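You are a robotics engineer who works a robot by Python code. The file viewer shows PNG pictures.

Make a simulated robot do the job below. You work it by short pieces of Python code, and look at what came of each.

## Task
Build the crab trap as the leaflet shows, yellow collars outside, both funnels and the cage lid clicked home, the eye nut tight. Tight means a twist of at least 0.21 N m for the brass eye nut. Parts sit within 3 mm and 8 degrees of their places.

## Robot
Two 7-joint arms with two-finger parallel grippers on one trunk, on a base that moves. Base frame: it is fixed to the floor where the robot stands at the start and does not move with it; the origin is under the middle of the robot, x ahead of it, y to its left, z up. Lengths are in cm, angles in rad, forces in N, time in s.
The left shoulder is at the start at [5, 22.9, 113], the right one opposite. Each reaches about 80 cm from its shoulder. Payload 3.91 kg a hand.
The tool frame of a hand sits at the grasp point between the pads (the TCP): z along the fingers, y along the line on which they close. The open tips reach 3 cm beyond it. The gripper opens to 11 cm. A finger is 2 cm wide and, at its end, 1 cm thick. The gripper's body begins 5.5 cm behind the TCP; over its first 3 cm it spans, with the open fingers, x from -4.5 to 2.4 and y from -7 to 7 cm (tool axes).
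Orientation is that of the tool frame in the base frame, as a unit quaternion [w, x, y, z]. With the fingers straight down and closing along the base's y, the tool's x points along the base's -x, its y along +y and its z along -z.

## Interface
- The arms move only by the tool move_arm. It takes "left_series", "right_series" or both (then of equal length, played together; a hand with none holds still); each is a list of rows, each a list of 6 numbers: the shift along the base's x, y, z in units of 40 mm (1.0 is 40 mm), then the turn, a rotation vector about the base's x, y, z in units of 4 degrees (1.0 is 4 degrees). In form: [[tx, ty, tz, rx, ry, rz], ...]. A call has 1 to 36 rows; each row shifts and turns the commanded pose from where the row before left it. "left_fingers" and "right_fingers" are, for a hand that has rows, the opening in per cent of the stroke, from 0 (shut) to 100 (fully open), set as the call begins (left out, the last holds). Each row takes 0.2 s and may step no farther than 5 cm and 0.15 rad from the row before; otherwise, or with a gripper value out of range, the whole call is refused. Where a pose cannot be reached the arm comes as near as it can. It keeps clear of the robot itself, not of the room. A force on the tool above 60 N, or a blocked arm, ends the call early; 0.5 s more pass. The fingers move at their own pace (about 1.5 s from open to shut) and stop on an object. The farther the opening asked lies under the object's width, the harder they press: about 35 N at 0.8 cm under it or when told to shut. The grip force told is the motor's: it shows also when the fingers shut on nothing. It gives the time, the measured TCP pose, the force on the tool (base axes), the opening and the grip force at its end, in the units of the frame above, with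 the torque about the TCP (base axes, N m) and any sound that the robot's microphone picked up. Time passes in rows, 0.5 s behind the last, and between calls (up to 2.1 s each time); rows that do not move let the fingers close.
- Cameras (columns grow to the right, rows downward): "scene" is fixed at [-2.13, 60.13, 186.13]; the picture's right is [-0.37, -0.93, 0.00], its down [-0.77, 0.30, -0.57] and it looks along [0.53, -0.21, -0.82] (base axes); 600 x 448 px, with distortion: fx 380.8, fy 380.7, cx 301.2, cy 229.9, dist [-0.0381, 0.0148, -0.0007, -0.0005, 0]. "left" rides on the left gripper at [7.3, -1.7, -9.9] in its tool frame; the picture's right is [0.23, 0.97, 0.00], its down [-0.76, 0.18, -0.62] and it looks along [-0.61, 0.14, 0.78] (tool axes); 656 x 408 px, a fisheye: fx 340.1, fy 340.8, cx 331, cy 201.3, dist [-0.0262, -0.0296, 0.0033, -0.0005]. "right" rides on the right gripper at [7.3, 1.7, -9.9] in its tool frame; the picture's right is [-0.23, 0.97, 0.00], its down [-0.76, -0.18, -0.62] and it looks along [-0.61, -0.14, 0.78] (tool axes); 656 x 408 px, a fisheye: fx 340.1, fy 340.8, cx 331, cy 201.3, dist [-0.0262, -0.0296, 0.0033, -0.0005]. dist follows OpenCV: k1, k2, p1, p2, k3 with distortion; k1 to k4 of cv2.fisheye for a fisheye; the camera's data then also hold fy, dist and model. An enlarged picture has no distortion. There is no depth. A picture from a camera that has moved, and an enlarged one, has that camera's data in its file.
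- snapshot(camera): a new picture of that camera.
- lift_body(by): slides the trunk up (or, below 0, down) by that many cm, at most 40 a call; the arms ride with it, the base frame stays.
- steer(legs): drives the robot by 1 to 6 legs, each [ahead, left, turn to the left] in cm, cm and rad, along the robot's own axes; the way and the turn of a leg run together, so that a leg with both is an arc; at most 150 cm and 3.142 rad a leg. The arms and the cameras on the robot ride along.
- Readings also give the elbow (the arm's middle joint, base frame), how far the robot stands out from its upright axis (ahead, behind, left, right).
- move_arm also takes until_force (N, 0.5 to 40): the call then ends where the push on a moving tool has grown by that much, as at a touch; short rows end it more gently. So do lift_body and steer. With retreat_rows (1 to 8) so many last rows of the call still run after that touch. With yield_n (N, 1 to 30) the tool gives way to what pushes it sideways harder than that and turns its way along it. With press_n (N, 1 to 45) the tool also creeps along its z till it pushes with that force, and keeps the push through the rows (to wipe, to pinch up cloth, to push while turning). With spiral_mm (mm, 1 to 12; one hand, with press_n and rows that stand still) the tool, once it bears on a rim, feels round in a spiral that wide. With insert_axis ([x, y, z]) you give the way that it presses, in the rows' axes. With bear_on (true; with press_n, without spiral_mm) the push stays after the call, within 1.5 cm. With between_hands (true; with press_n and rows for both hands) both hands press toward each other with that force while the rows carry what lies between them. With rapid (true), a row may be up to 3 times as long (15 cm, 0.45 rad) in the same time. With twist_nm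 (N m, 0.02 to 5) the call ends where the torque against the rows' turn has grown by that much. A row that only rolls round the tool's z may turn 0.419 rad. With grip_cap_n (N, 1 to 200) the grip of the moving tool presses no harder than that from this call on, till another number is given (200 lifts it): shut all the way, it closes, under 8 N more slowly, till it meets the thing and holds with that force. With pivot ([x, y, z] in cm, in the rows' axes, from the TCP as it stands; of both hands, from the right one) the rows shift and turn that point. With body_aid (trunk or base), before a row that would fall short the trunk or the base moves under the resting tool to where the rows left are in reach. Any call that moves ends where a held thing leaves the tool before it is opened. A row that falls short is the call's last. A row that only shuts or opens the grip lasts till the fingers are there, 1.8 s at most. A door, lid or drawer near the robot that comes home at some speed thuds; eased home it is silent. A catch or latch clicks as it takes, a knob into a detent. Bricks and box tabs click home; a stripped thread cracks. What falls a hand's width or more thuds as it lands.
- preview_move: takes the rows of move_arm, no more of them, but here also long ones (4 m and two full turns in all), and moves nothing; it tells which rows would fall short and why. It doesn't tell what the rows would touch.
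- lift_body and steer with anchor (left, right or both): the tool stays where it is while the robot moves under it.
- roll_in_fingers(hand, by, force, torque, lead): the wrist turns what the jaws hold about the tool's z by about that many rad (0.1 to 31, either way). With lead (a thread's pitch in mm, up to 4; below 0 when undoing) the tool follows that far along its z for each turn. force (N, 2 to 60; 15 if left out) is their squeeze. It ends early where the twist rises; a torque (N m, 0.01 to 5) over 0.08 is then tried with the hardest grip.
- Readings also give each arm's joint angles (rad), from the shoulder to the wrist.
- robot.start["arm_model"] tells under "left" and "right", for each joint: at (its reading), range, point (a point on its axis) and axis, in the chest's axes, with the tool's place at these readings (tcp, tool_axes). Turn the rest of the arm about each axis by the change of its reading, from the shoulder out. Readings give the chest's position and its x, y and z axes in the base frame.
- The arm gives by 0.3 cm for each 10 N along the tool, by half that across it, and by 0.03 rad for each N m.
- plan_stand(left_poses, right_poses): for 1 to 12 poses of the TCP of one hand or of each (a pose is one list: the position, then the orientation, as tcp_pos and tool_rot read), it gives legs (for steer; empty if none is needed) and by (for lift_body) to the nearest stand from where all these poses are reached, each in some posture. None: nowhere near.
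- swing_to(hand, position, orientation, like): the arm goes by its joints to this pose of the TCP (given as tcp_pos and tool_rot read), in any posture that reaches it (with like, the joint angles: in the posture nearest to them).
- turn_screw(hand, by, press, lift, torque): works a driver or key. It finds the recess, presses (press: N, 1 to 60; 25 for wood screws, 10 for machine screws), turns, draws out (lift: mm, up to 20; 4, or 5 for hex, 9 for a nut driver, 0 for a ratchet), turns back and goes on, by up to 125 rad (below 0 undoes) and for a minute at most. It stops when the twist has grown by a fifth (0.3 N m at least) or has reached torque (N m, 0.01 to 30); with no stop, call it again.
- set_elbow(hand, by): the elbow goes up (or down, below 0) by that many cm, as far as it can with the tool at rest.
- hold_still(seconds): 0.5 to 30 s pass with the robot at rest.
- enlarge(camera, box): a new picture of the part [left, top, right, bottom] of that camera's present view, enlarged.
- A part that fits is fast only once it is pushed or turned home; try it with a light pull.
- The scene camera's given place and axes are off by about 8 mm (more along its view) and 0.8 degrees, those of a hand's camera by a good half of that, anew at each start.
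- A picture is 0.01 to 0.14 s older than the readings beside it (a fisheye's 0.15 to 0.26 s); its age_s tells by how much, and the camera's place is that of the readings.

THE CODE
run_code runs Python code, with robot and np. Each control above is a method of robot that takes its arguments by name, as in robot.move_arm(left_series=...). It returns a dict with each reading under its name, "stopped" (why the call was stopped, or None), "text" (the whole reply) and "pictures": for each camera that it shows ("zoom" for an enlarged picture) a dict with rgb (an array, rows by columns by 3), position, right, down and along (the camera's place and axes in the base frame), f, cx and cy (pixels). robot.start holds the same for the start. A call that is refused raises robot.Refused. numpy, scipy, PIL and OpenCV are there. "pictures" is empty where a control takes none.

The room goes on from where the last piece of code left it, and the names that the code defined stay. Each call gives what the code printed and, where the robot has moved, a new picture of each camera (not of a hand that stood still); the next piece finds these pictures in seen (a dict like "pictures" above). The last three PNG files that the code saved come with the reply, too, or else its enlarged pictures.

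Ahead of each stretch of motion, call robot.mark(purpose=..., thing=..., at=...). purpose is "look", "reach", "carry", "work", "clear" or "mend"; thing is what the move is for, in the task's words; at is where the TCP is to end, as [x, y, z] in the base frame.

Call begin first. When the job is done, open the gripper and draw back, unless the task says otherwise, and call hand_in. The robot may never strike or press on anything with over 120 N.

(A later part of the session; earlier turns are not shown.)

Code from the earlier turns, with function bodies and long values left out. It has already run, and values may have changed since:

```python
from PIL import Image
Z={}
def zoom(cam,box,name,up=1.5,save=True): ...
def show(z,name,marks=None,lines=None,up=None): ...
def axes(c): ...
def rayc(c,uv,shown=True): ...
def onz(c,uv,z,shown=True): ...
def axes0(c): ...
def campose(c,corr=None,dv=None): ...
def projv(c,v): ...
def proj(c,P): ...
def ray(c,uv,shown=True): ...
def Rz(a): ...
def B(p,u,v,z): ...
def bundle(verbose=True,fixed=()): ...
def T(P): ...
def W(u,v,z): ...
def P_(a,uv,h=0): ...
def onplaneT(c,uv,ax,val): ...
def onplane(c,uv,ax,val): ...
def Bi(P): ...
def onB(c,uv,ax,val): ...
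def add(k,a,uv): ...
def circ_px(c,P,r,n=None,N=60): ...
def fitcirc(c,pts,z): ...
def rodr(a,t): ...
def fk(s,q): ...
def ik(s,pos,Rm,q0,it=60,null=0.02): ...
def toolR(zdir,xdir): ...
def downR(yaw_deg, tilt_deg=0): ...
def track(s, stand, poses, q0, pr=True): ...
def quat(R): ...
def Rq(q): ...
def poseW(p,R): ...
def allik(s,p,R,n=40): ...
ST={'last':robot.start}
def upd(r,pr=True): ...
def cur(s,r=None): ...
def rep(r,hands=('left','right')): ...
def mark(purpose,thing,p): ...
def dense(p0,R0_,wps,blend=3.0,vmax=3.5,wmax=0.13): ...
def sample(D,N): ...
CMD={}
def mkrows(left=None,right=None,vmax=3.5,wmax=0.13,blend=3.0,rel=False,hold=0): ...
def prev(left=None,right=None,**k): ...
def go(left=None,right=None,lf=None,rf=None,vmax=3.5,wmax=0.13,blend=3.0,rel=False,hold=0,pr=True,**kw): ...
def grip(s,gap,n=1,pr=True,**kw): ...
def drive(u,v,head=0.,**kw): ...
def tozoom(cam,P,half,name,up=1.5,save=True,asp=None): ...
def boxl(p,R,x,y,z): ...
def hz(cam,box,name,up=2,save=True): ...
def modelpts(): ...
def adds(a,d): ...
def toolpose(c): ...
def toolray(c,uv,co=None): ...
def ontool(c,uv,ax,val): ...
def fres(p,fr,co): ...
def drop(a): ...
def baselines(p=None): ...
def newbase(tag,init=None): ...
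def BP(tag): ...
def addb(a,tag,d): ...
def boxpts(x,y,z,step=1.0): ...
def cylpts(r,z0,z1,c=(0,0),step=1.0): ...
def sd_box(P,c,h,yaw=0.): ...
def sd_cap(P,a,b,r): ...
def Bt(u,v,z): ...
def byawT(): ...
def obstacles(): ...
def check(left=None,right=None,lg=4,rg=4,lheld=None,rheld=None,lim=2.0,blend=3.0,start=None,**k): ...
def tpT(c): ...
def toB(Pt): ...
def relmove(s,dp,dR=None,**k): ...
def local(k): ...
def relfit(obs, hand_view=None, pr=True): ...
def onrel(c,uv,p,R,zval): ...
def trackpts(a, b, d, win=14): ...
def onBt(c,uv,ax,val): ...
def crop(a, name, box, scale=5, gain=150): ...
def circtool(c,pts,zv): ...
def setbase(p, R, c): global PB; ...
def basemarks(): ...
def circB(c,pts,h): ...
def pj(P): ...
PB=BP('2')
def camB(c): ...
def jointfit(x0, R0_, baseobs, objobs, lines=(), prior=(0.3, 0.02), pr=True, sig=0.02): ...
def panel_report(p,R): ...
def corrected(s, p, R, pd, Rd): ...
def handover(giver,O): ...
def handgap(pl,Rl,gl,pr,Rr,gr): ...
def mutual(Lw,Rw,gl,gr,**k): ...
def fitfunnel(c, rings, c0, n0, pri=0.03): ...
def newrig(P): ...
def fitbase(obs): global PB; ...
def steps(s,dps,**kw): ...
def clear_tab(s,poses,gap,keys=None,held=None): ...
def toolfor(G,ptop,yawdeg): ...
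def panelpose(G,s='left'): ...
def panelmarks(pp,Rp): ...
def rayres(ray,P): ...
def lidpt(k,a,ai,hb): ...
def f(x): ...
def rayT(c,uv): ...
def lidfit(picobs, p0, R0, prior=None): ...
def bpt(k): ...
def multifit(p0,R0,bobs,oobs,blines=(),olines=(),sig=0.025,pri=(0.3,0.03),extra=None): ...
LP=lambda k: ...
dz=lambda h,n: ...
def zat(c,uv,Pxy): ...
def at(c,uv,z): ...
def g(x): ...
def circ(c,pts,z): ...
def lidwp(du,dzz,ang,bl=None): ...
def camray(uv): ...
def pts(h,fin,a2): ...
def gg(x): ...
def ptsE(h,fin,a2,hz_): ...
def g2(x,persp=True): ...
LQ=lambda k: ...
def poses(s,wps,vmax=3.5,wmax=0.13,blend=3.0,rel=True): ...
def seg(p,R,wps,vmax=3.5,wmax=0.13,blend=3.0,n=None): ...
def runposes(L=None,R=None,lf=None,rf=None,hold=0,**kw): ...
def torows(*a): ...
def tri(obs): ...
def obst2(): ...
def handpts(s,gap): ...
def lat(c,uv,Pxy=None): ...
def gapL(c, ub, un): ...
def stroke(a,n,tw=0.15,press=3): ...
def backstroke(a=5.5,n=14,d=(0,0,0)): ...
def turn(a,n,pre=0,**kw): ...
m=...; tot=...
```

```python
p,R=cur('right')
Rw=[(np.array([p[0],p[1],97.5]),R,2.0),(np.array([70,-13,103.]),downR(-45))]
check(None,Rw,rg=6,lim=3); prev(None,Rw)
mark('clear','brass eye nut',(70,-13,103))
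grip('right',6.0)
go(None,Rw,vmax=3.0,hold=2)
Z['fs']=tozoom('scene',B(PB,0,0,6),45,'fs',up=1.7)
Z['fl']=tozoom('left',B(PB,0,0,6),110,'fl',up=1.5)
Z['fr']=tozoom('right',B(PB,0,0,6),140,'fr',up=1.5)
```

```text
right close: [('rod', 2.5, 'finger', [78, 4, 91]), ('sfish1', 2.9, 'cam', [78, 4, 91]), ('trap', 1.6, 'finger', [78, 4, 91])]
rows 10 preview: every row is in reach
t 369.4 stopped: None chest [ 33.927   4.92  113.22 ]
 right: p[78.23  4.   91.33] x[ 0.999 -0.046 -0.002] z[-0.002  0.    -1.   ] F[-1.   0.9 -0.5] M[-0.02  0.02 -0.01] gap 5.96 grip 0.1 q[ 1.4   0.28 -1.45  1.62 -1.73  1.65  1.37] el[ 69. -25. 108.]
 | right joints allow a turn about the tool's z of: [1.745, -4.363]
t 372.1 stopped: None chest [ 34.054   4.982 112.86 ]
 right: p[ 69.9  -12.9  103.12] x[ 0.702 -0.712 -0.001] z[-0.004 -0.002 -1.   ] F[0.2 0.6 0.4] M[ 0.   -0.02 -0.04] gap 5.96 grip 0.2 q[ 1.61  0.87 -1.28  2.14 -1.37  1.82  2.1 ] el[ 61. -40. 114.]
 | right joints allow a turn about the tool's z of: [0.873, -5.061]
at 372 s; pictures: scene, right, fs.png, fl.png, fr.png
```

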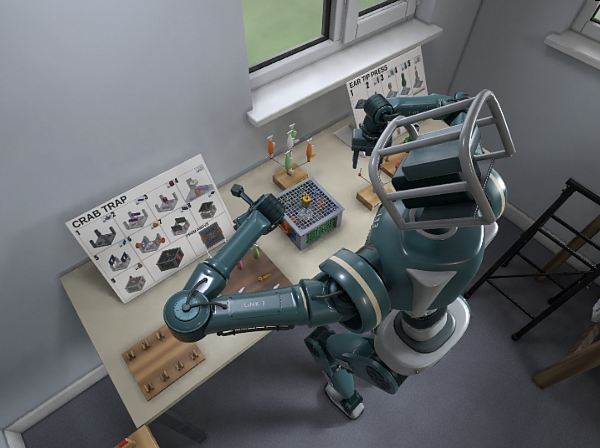

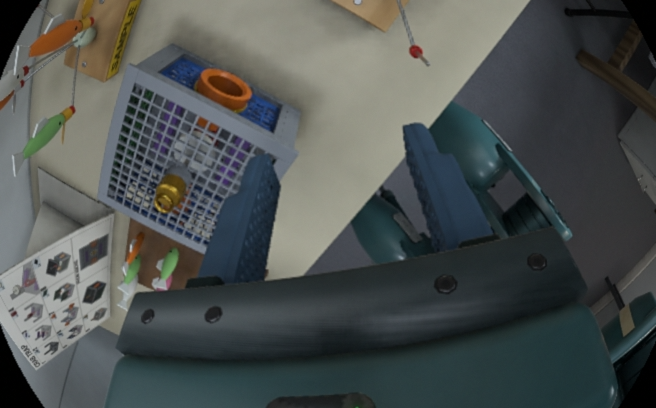

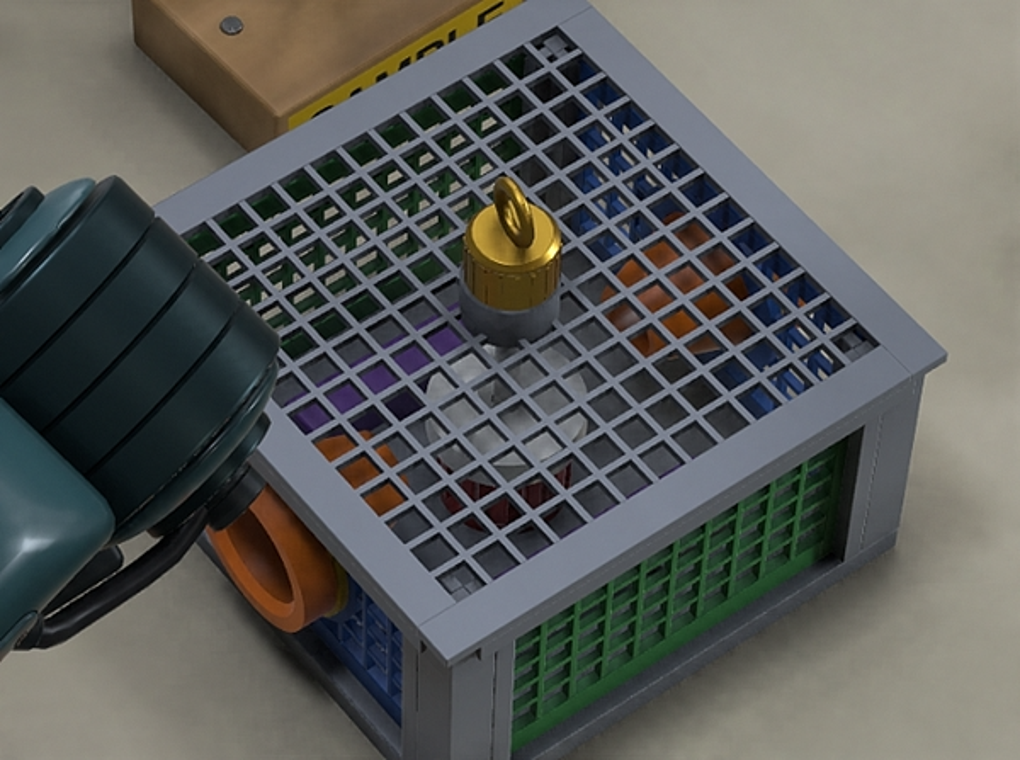

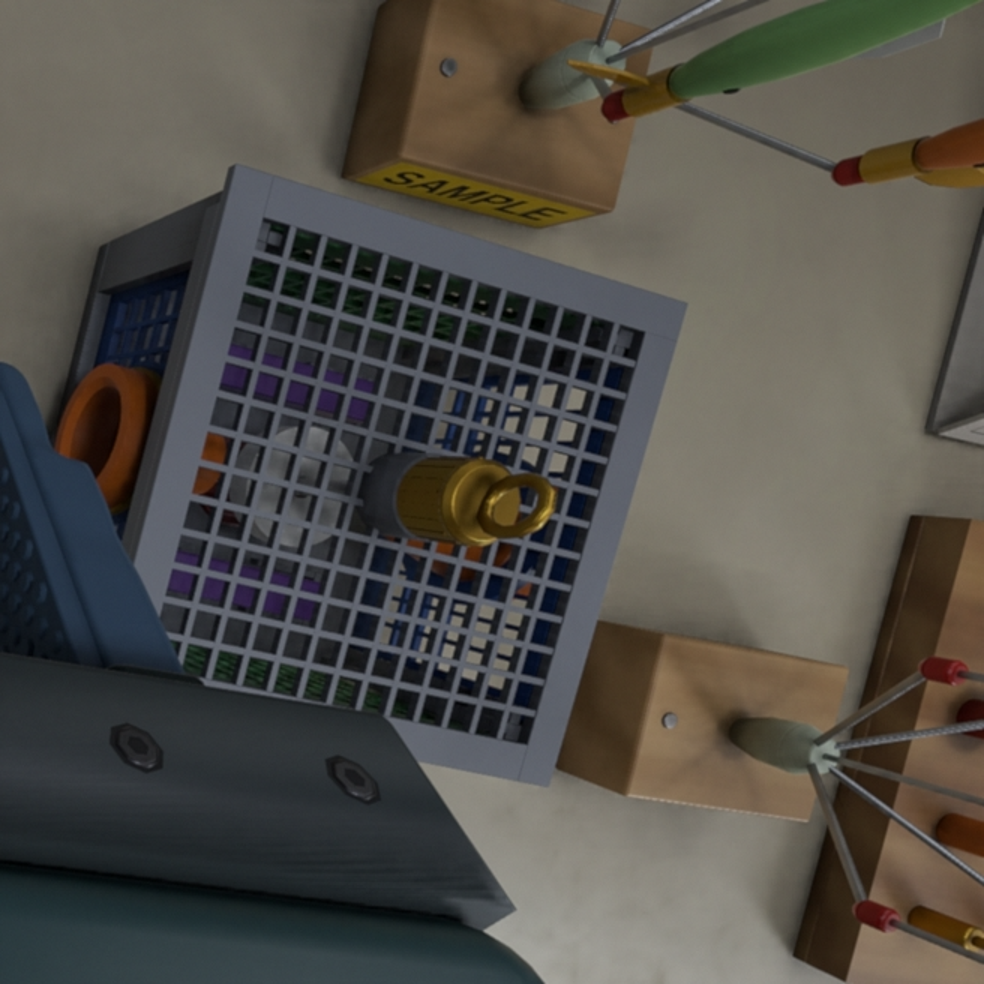

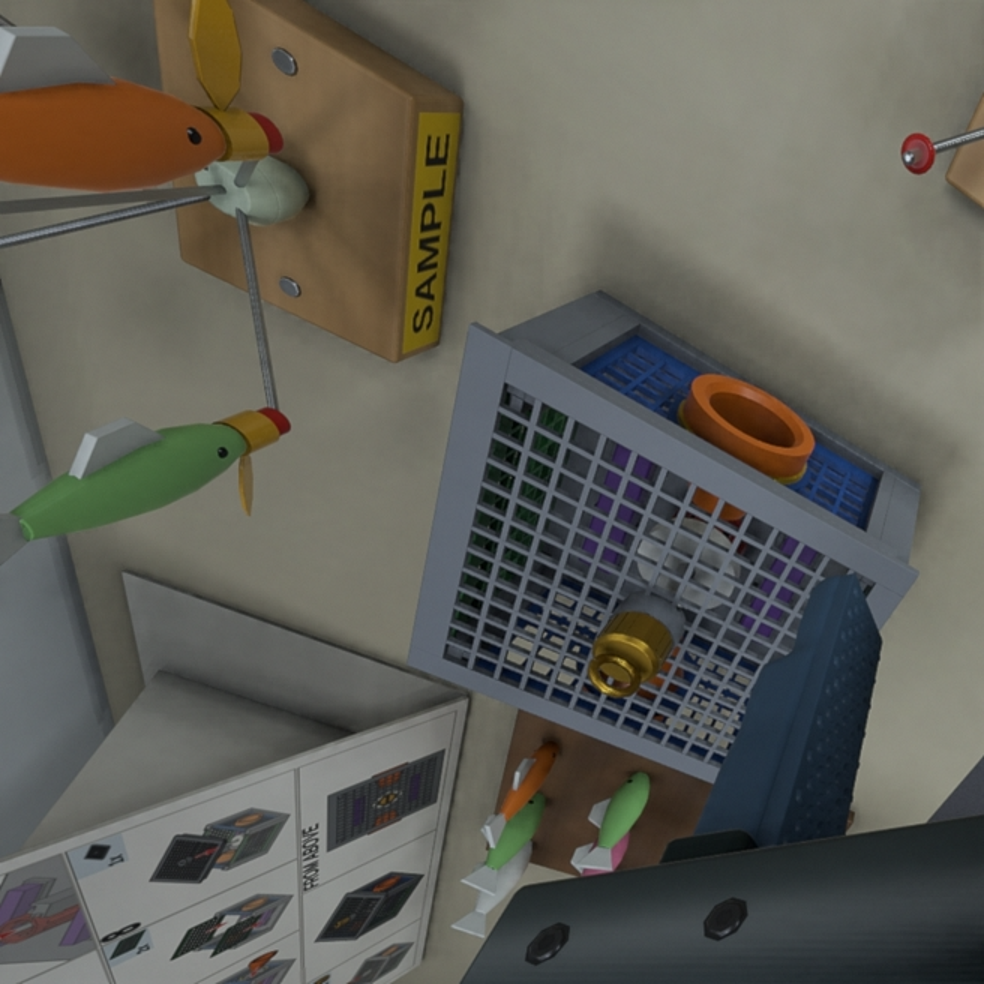

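```python
s0=dict(robot.start['pictures']['scene']); s1=dict(robot.snapshot(camera='scene')['pictures']['scene'])
a=np.asarray(s0['rgb']).astype(np.uint8)[70:430,50:450]; b=np.asarray(s1['rgb']).astype(np.uint8)[70:430,50:450]
im=Image.fromarray(np.hstack([a,b])).resize((1760,792),Image.BICUBIC); im.save('cmp.png')
Z['ffr']=tozoom('right',B(PB,0,-9,5),45,'ffr',up=1.3)
Z['ffl']=tozoom('scene',B(PB,0,9,5),14,'ffl',up=1.3)
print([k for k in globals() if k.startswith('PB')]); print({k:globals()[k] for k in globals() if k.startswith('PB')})
```

```text
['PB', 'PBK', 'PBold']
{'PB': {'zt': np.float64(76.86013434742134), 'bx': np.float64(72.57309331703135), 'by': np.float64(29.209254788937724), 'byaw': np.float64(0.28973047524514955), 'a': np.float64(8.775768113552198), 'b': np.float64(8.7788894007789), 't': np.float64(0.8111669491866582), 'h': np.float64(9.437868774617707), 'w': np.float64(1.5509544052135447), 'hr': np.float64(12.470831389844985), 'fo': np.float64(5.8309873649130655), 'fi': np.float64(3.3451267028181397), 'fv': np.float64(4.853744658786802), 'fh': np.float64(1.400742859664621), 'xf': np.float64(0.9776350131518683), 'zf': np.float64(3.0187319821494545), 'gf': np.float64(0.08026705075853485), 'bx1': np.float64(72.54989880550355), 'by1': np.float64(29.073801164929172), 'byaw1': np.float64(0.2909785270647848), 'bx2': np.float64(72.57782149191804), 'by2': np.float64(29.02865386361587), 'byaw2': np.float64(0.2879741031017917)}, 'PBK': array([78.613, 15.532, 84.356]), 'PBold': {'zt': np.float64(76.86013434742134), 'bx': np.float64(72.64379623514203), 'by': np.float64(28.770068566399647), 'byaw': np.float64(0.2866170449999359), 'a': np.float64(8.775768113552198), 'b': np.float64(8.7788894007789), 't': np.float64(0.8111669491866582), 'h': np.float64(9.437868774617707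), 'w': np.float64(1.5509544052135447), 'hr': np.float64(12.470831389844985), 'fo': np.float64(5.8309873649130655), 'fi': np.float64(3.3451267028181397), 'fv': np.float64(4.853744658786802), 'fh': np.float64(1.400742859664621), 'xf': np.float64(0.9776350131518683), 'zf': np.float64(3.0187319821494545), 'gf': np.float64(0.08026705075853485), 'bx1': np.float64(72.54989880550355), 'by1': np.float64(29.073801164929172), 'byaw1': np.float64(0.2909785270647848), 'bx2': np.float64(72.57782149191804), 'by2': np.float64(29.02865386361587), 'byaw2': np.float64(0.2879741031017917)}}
at 372 s; pictures: cmp.png, ffr.png, ffl.png
```

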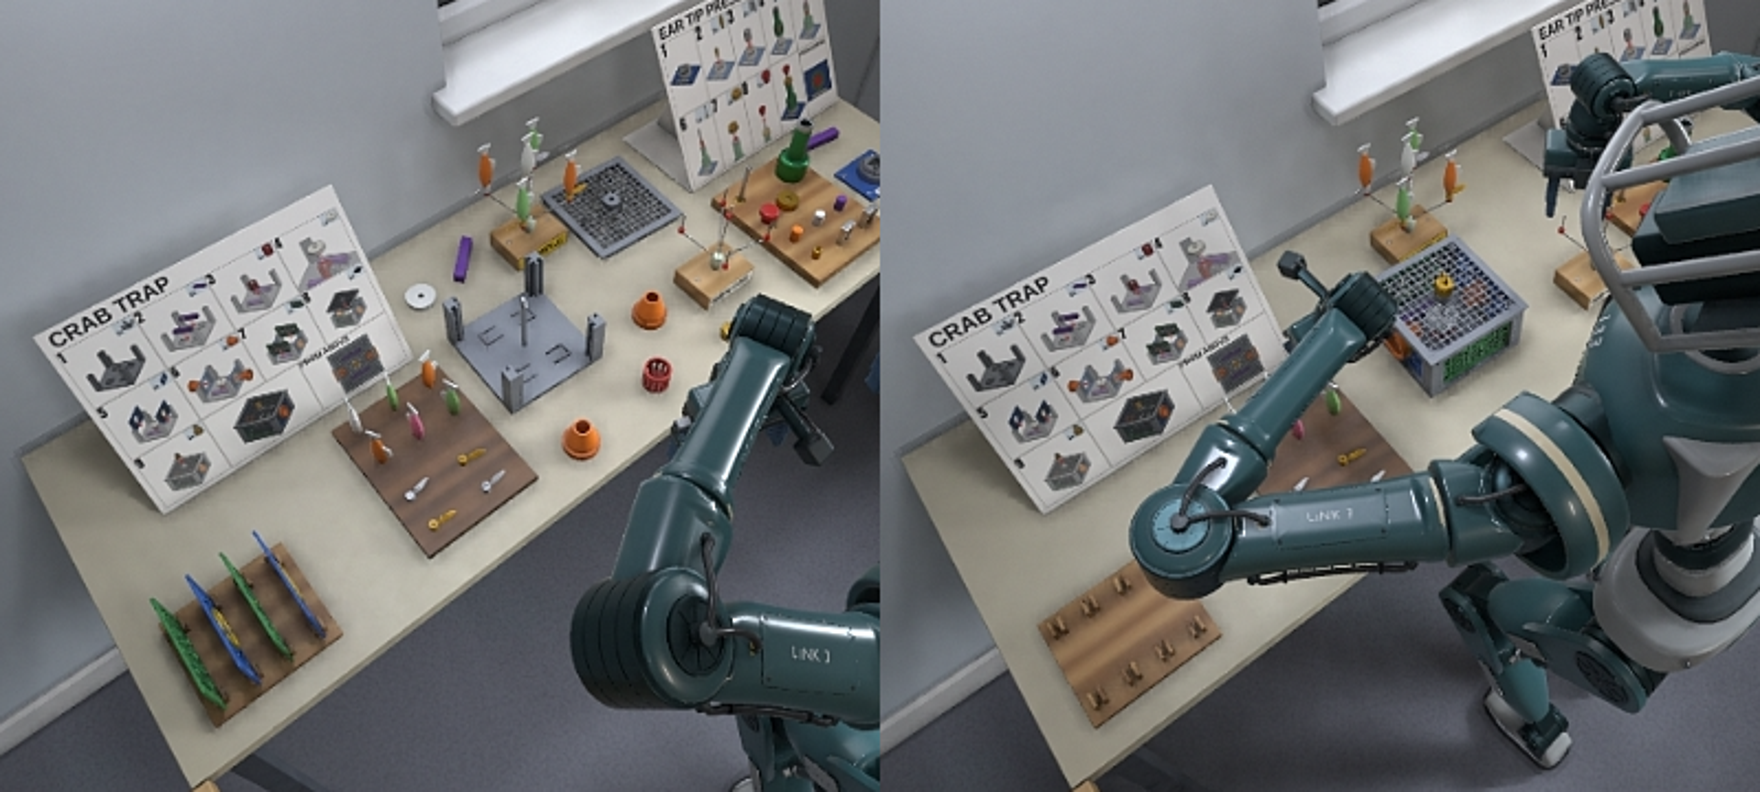

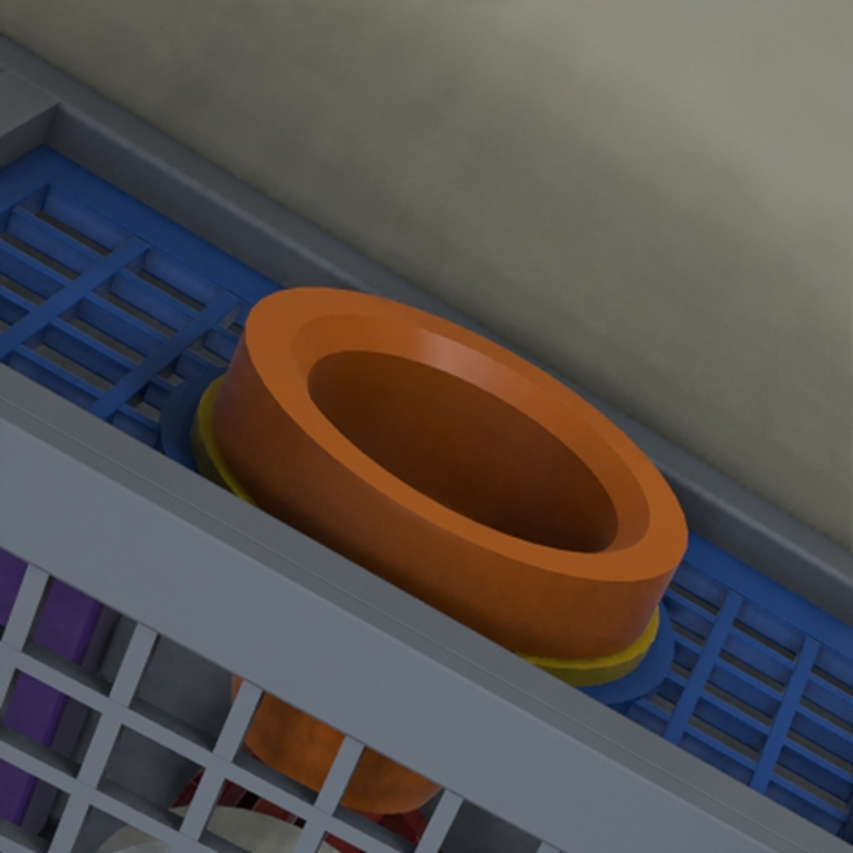

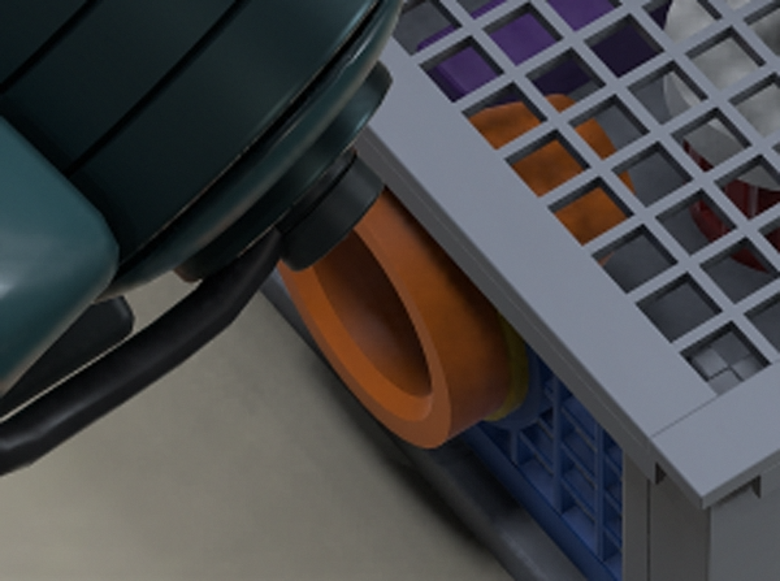

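Request:
hand_in()

```text
Handed in.
```

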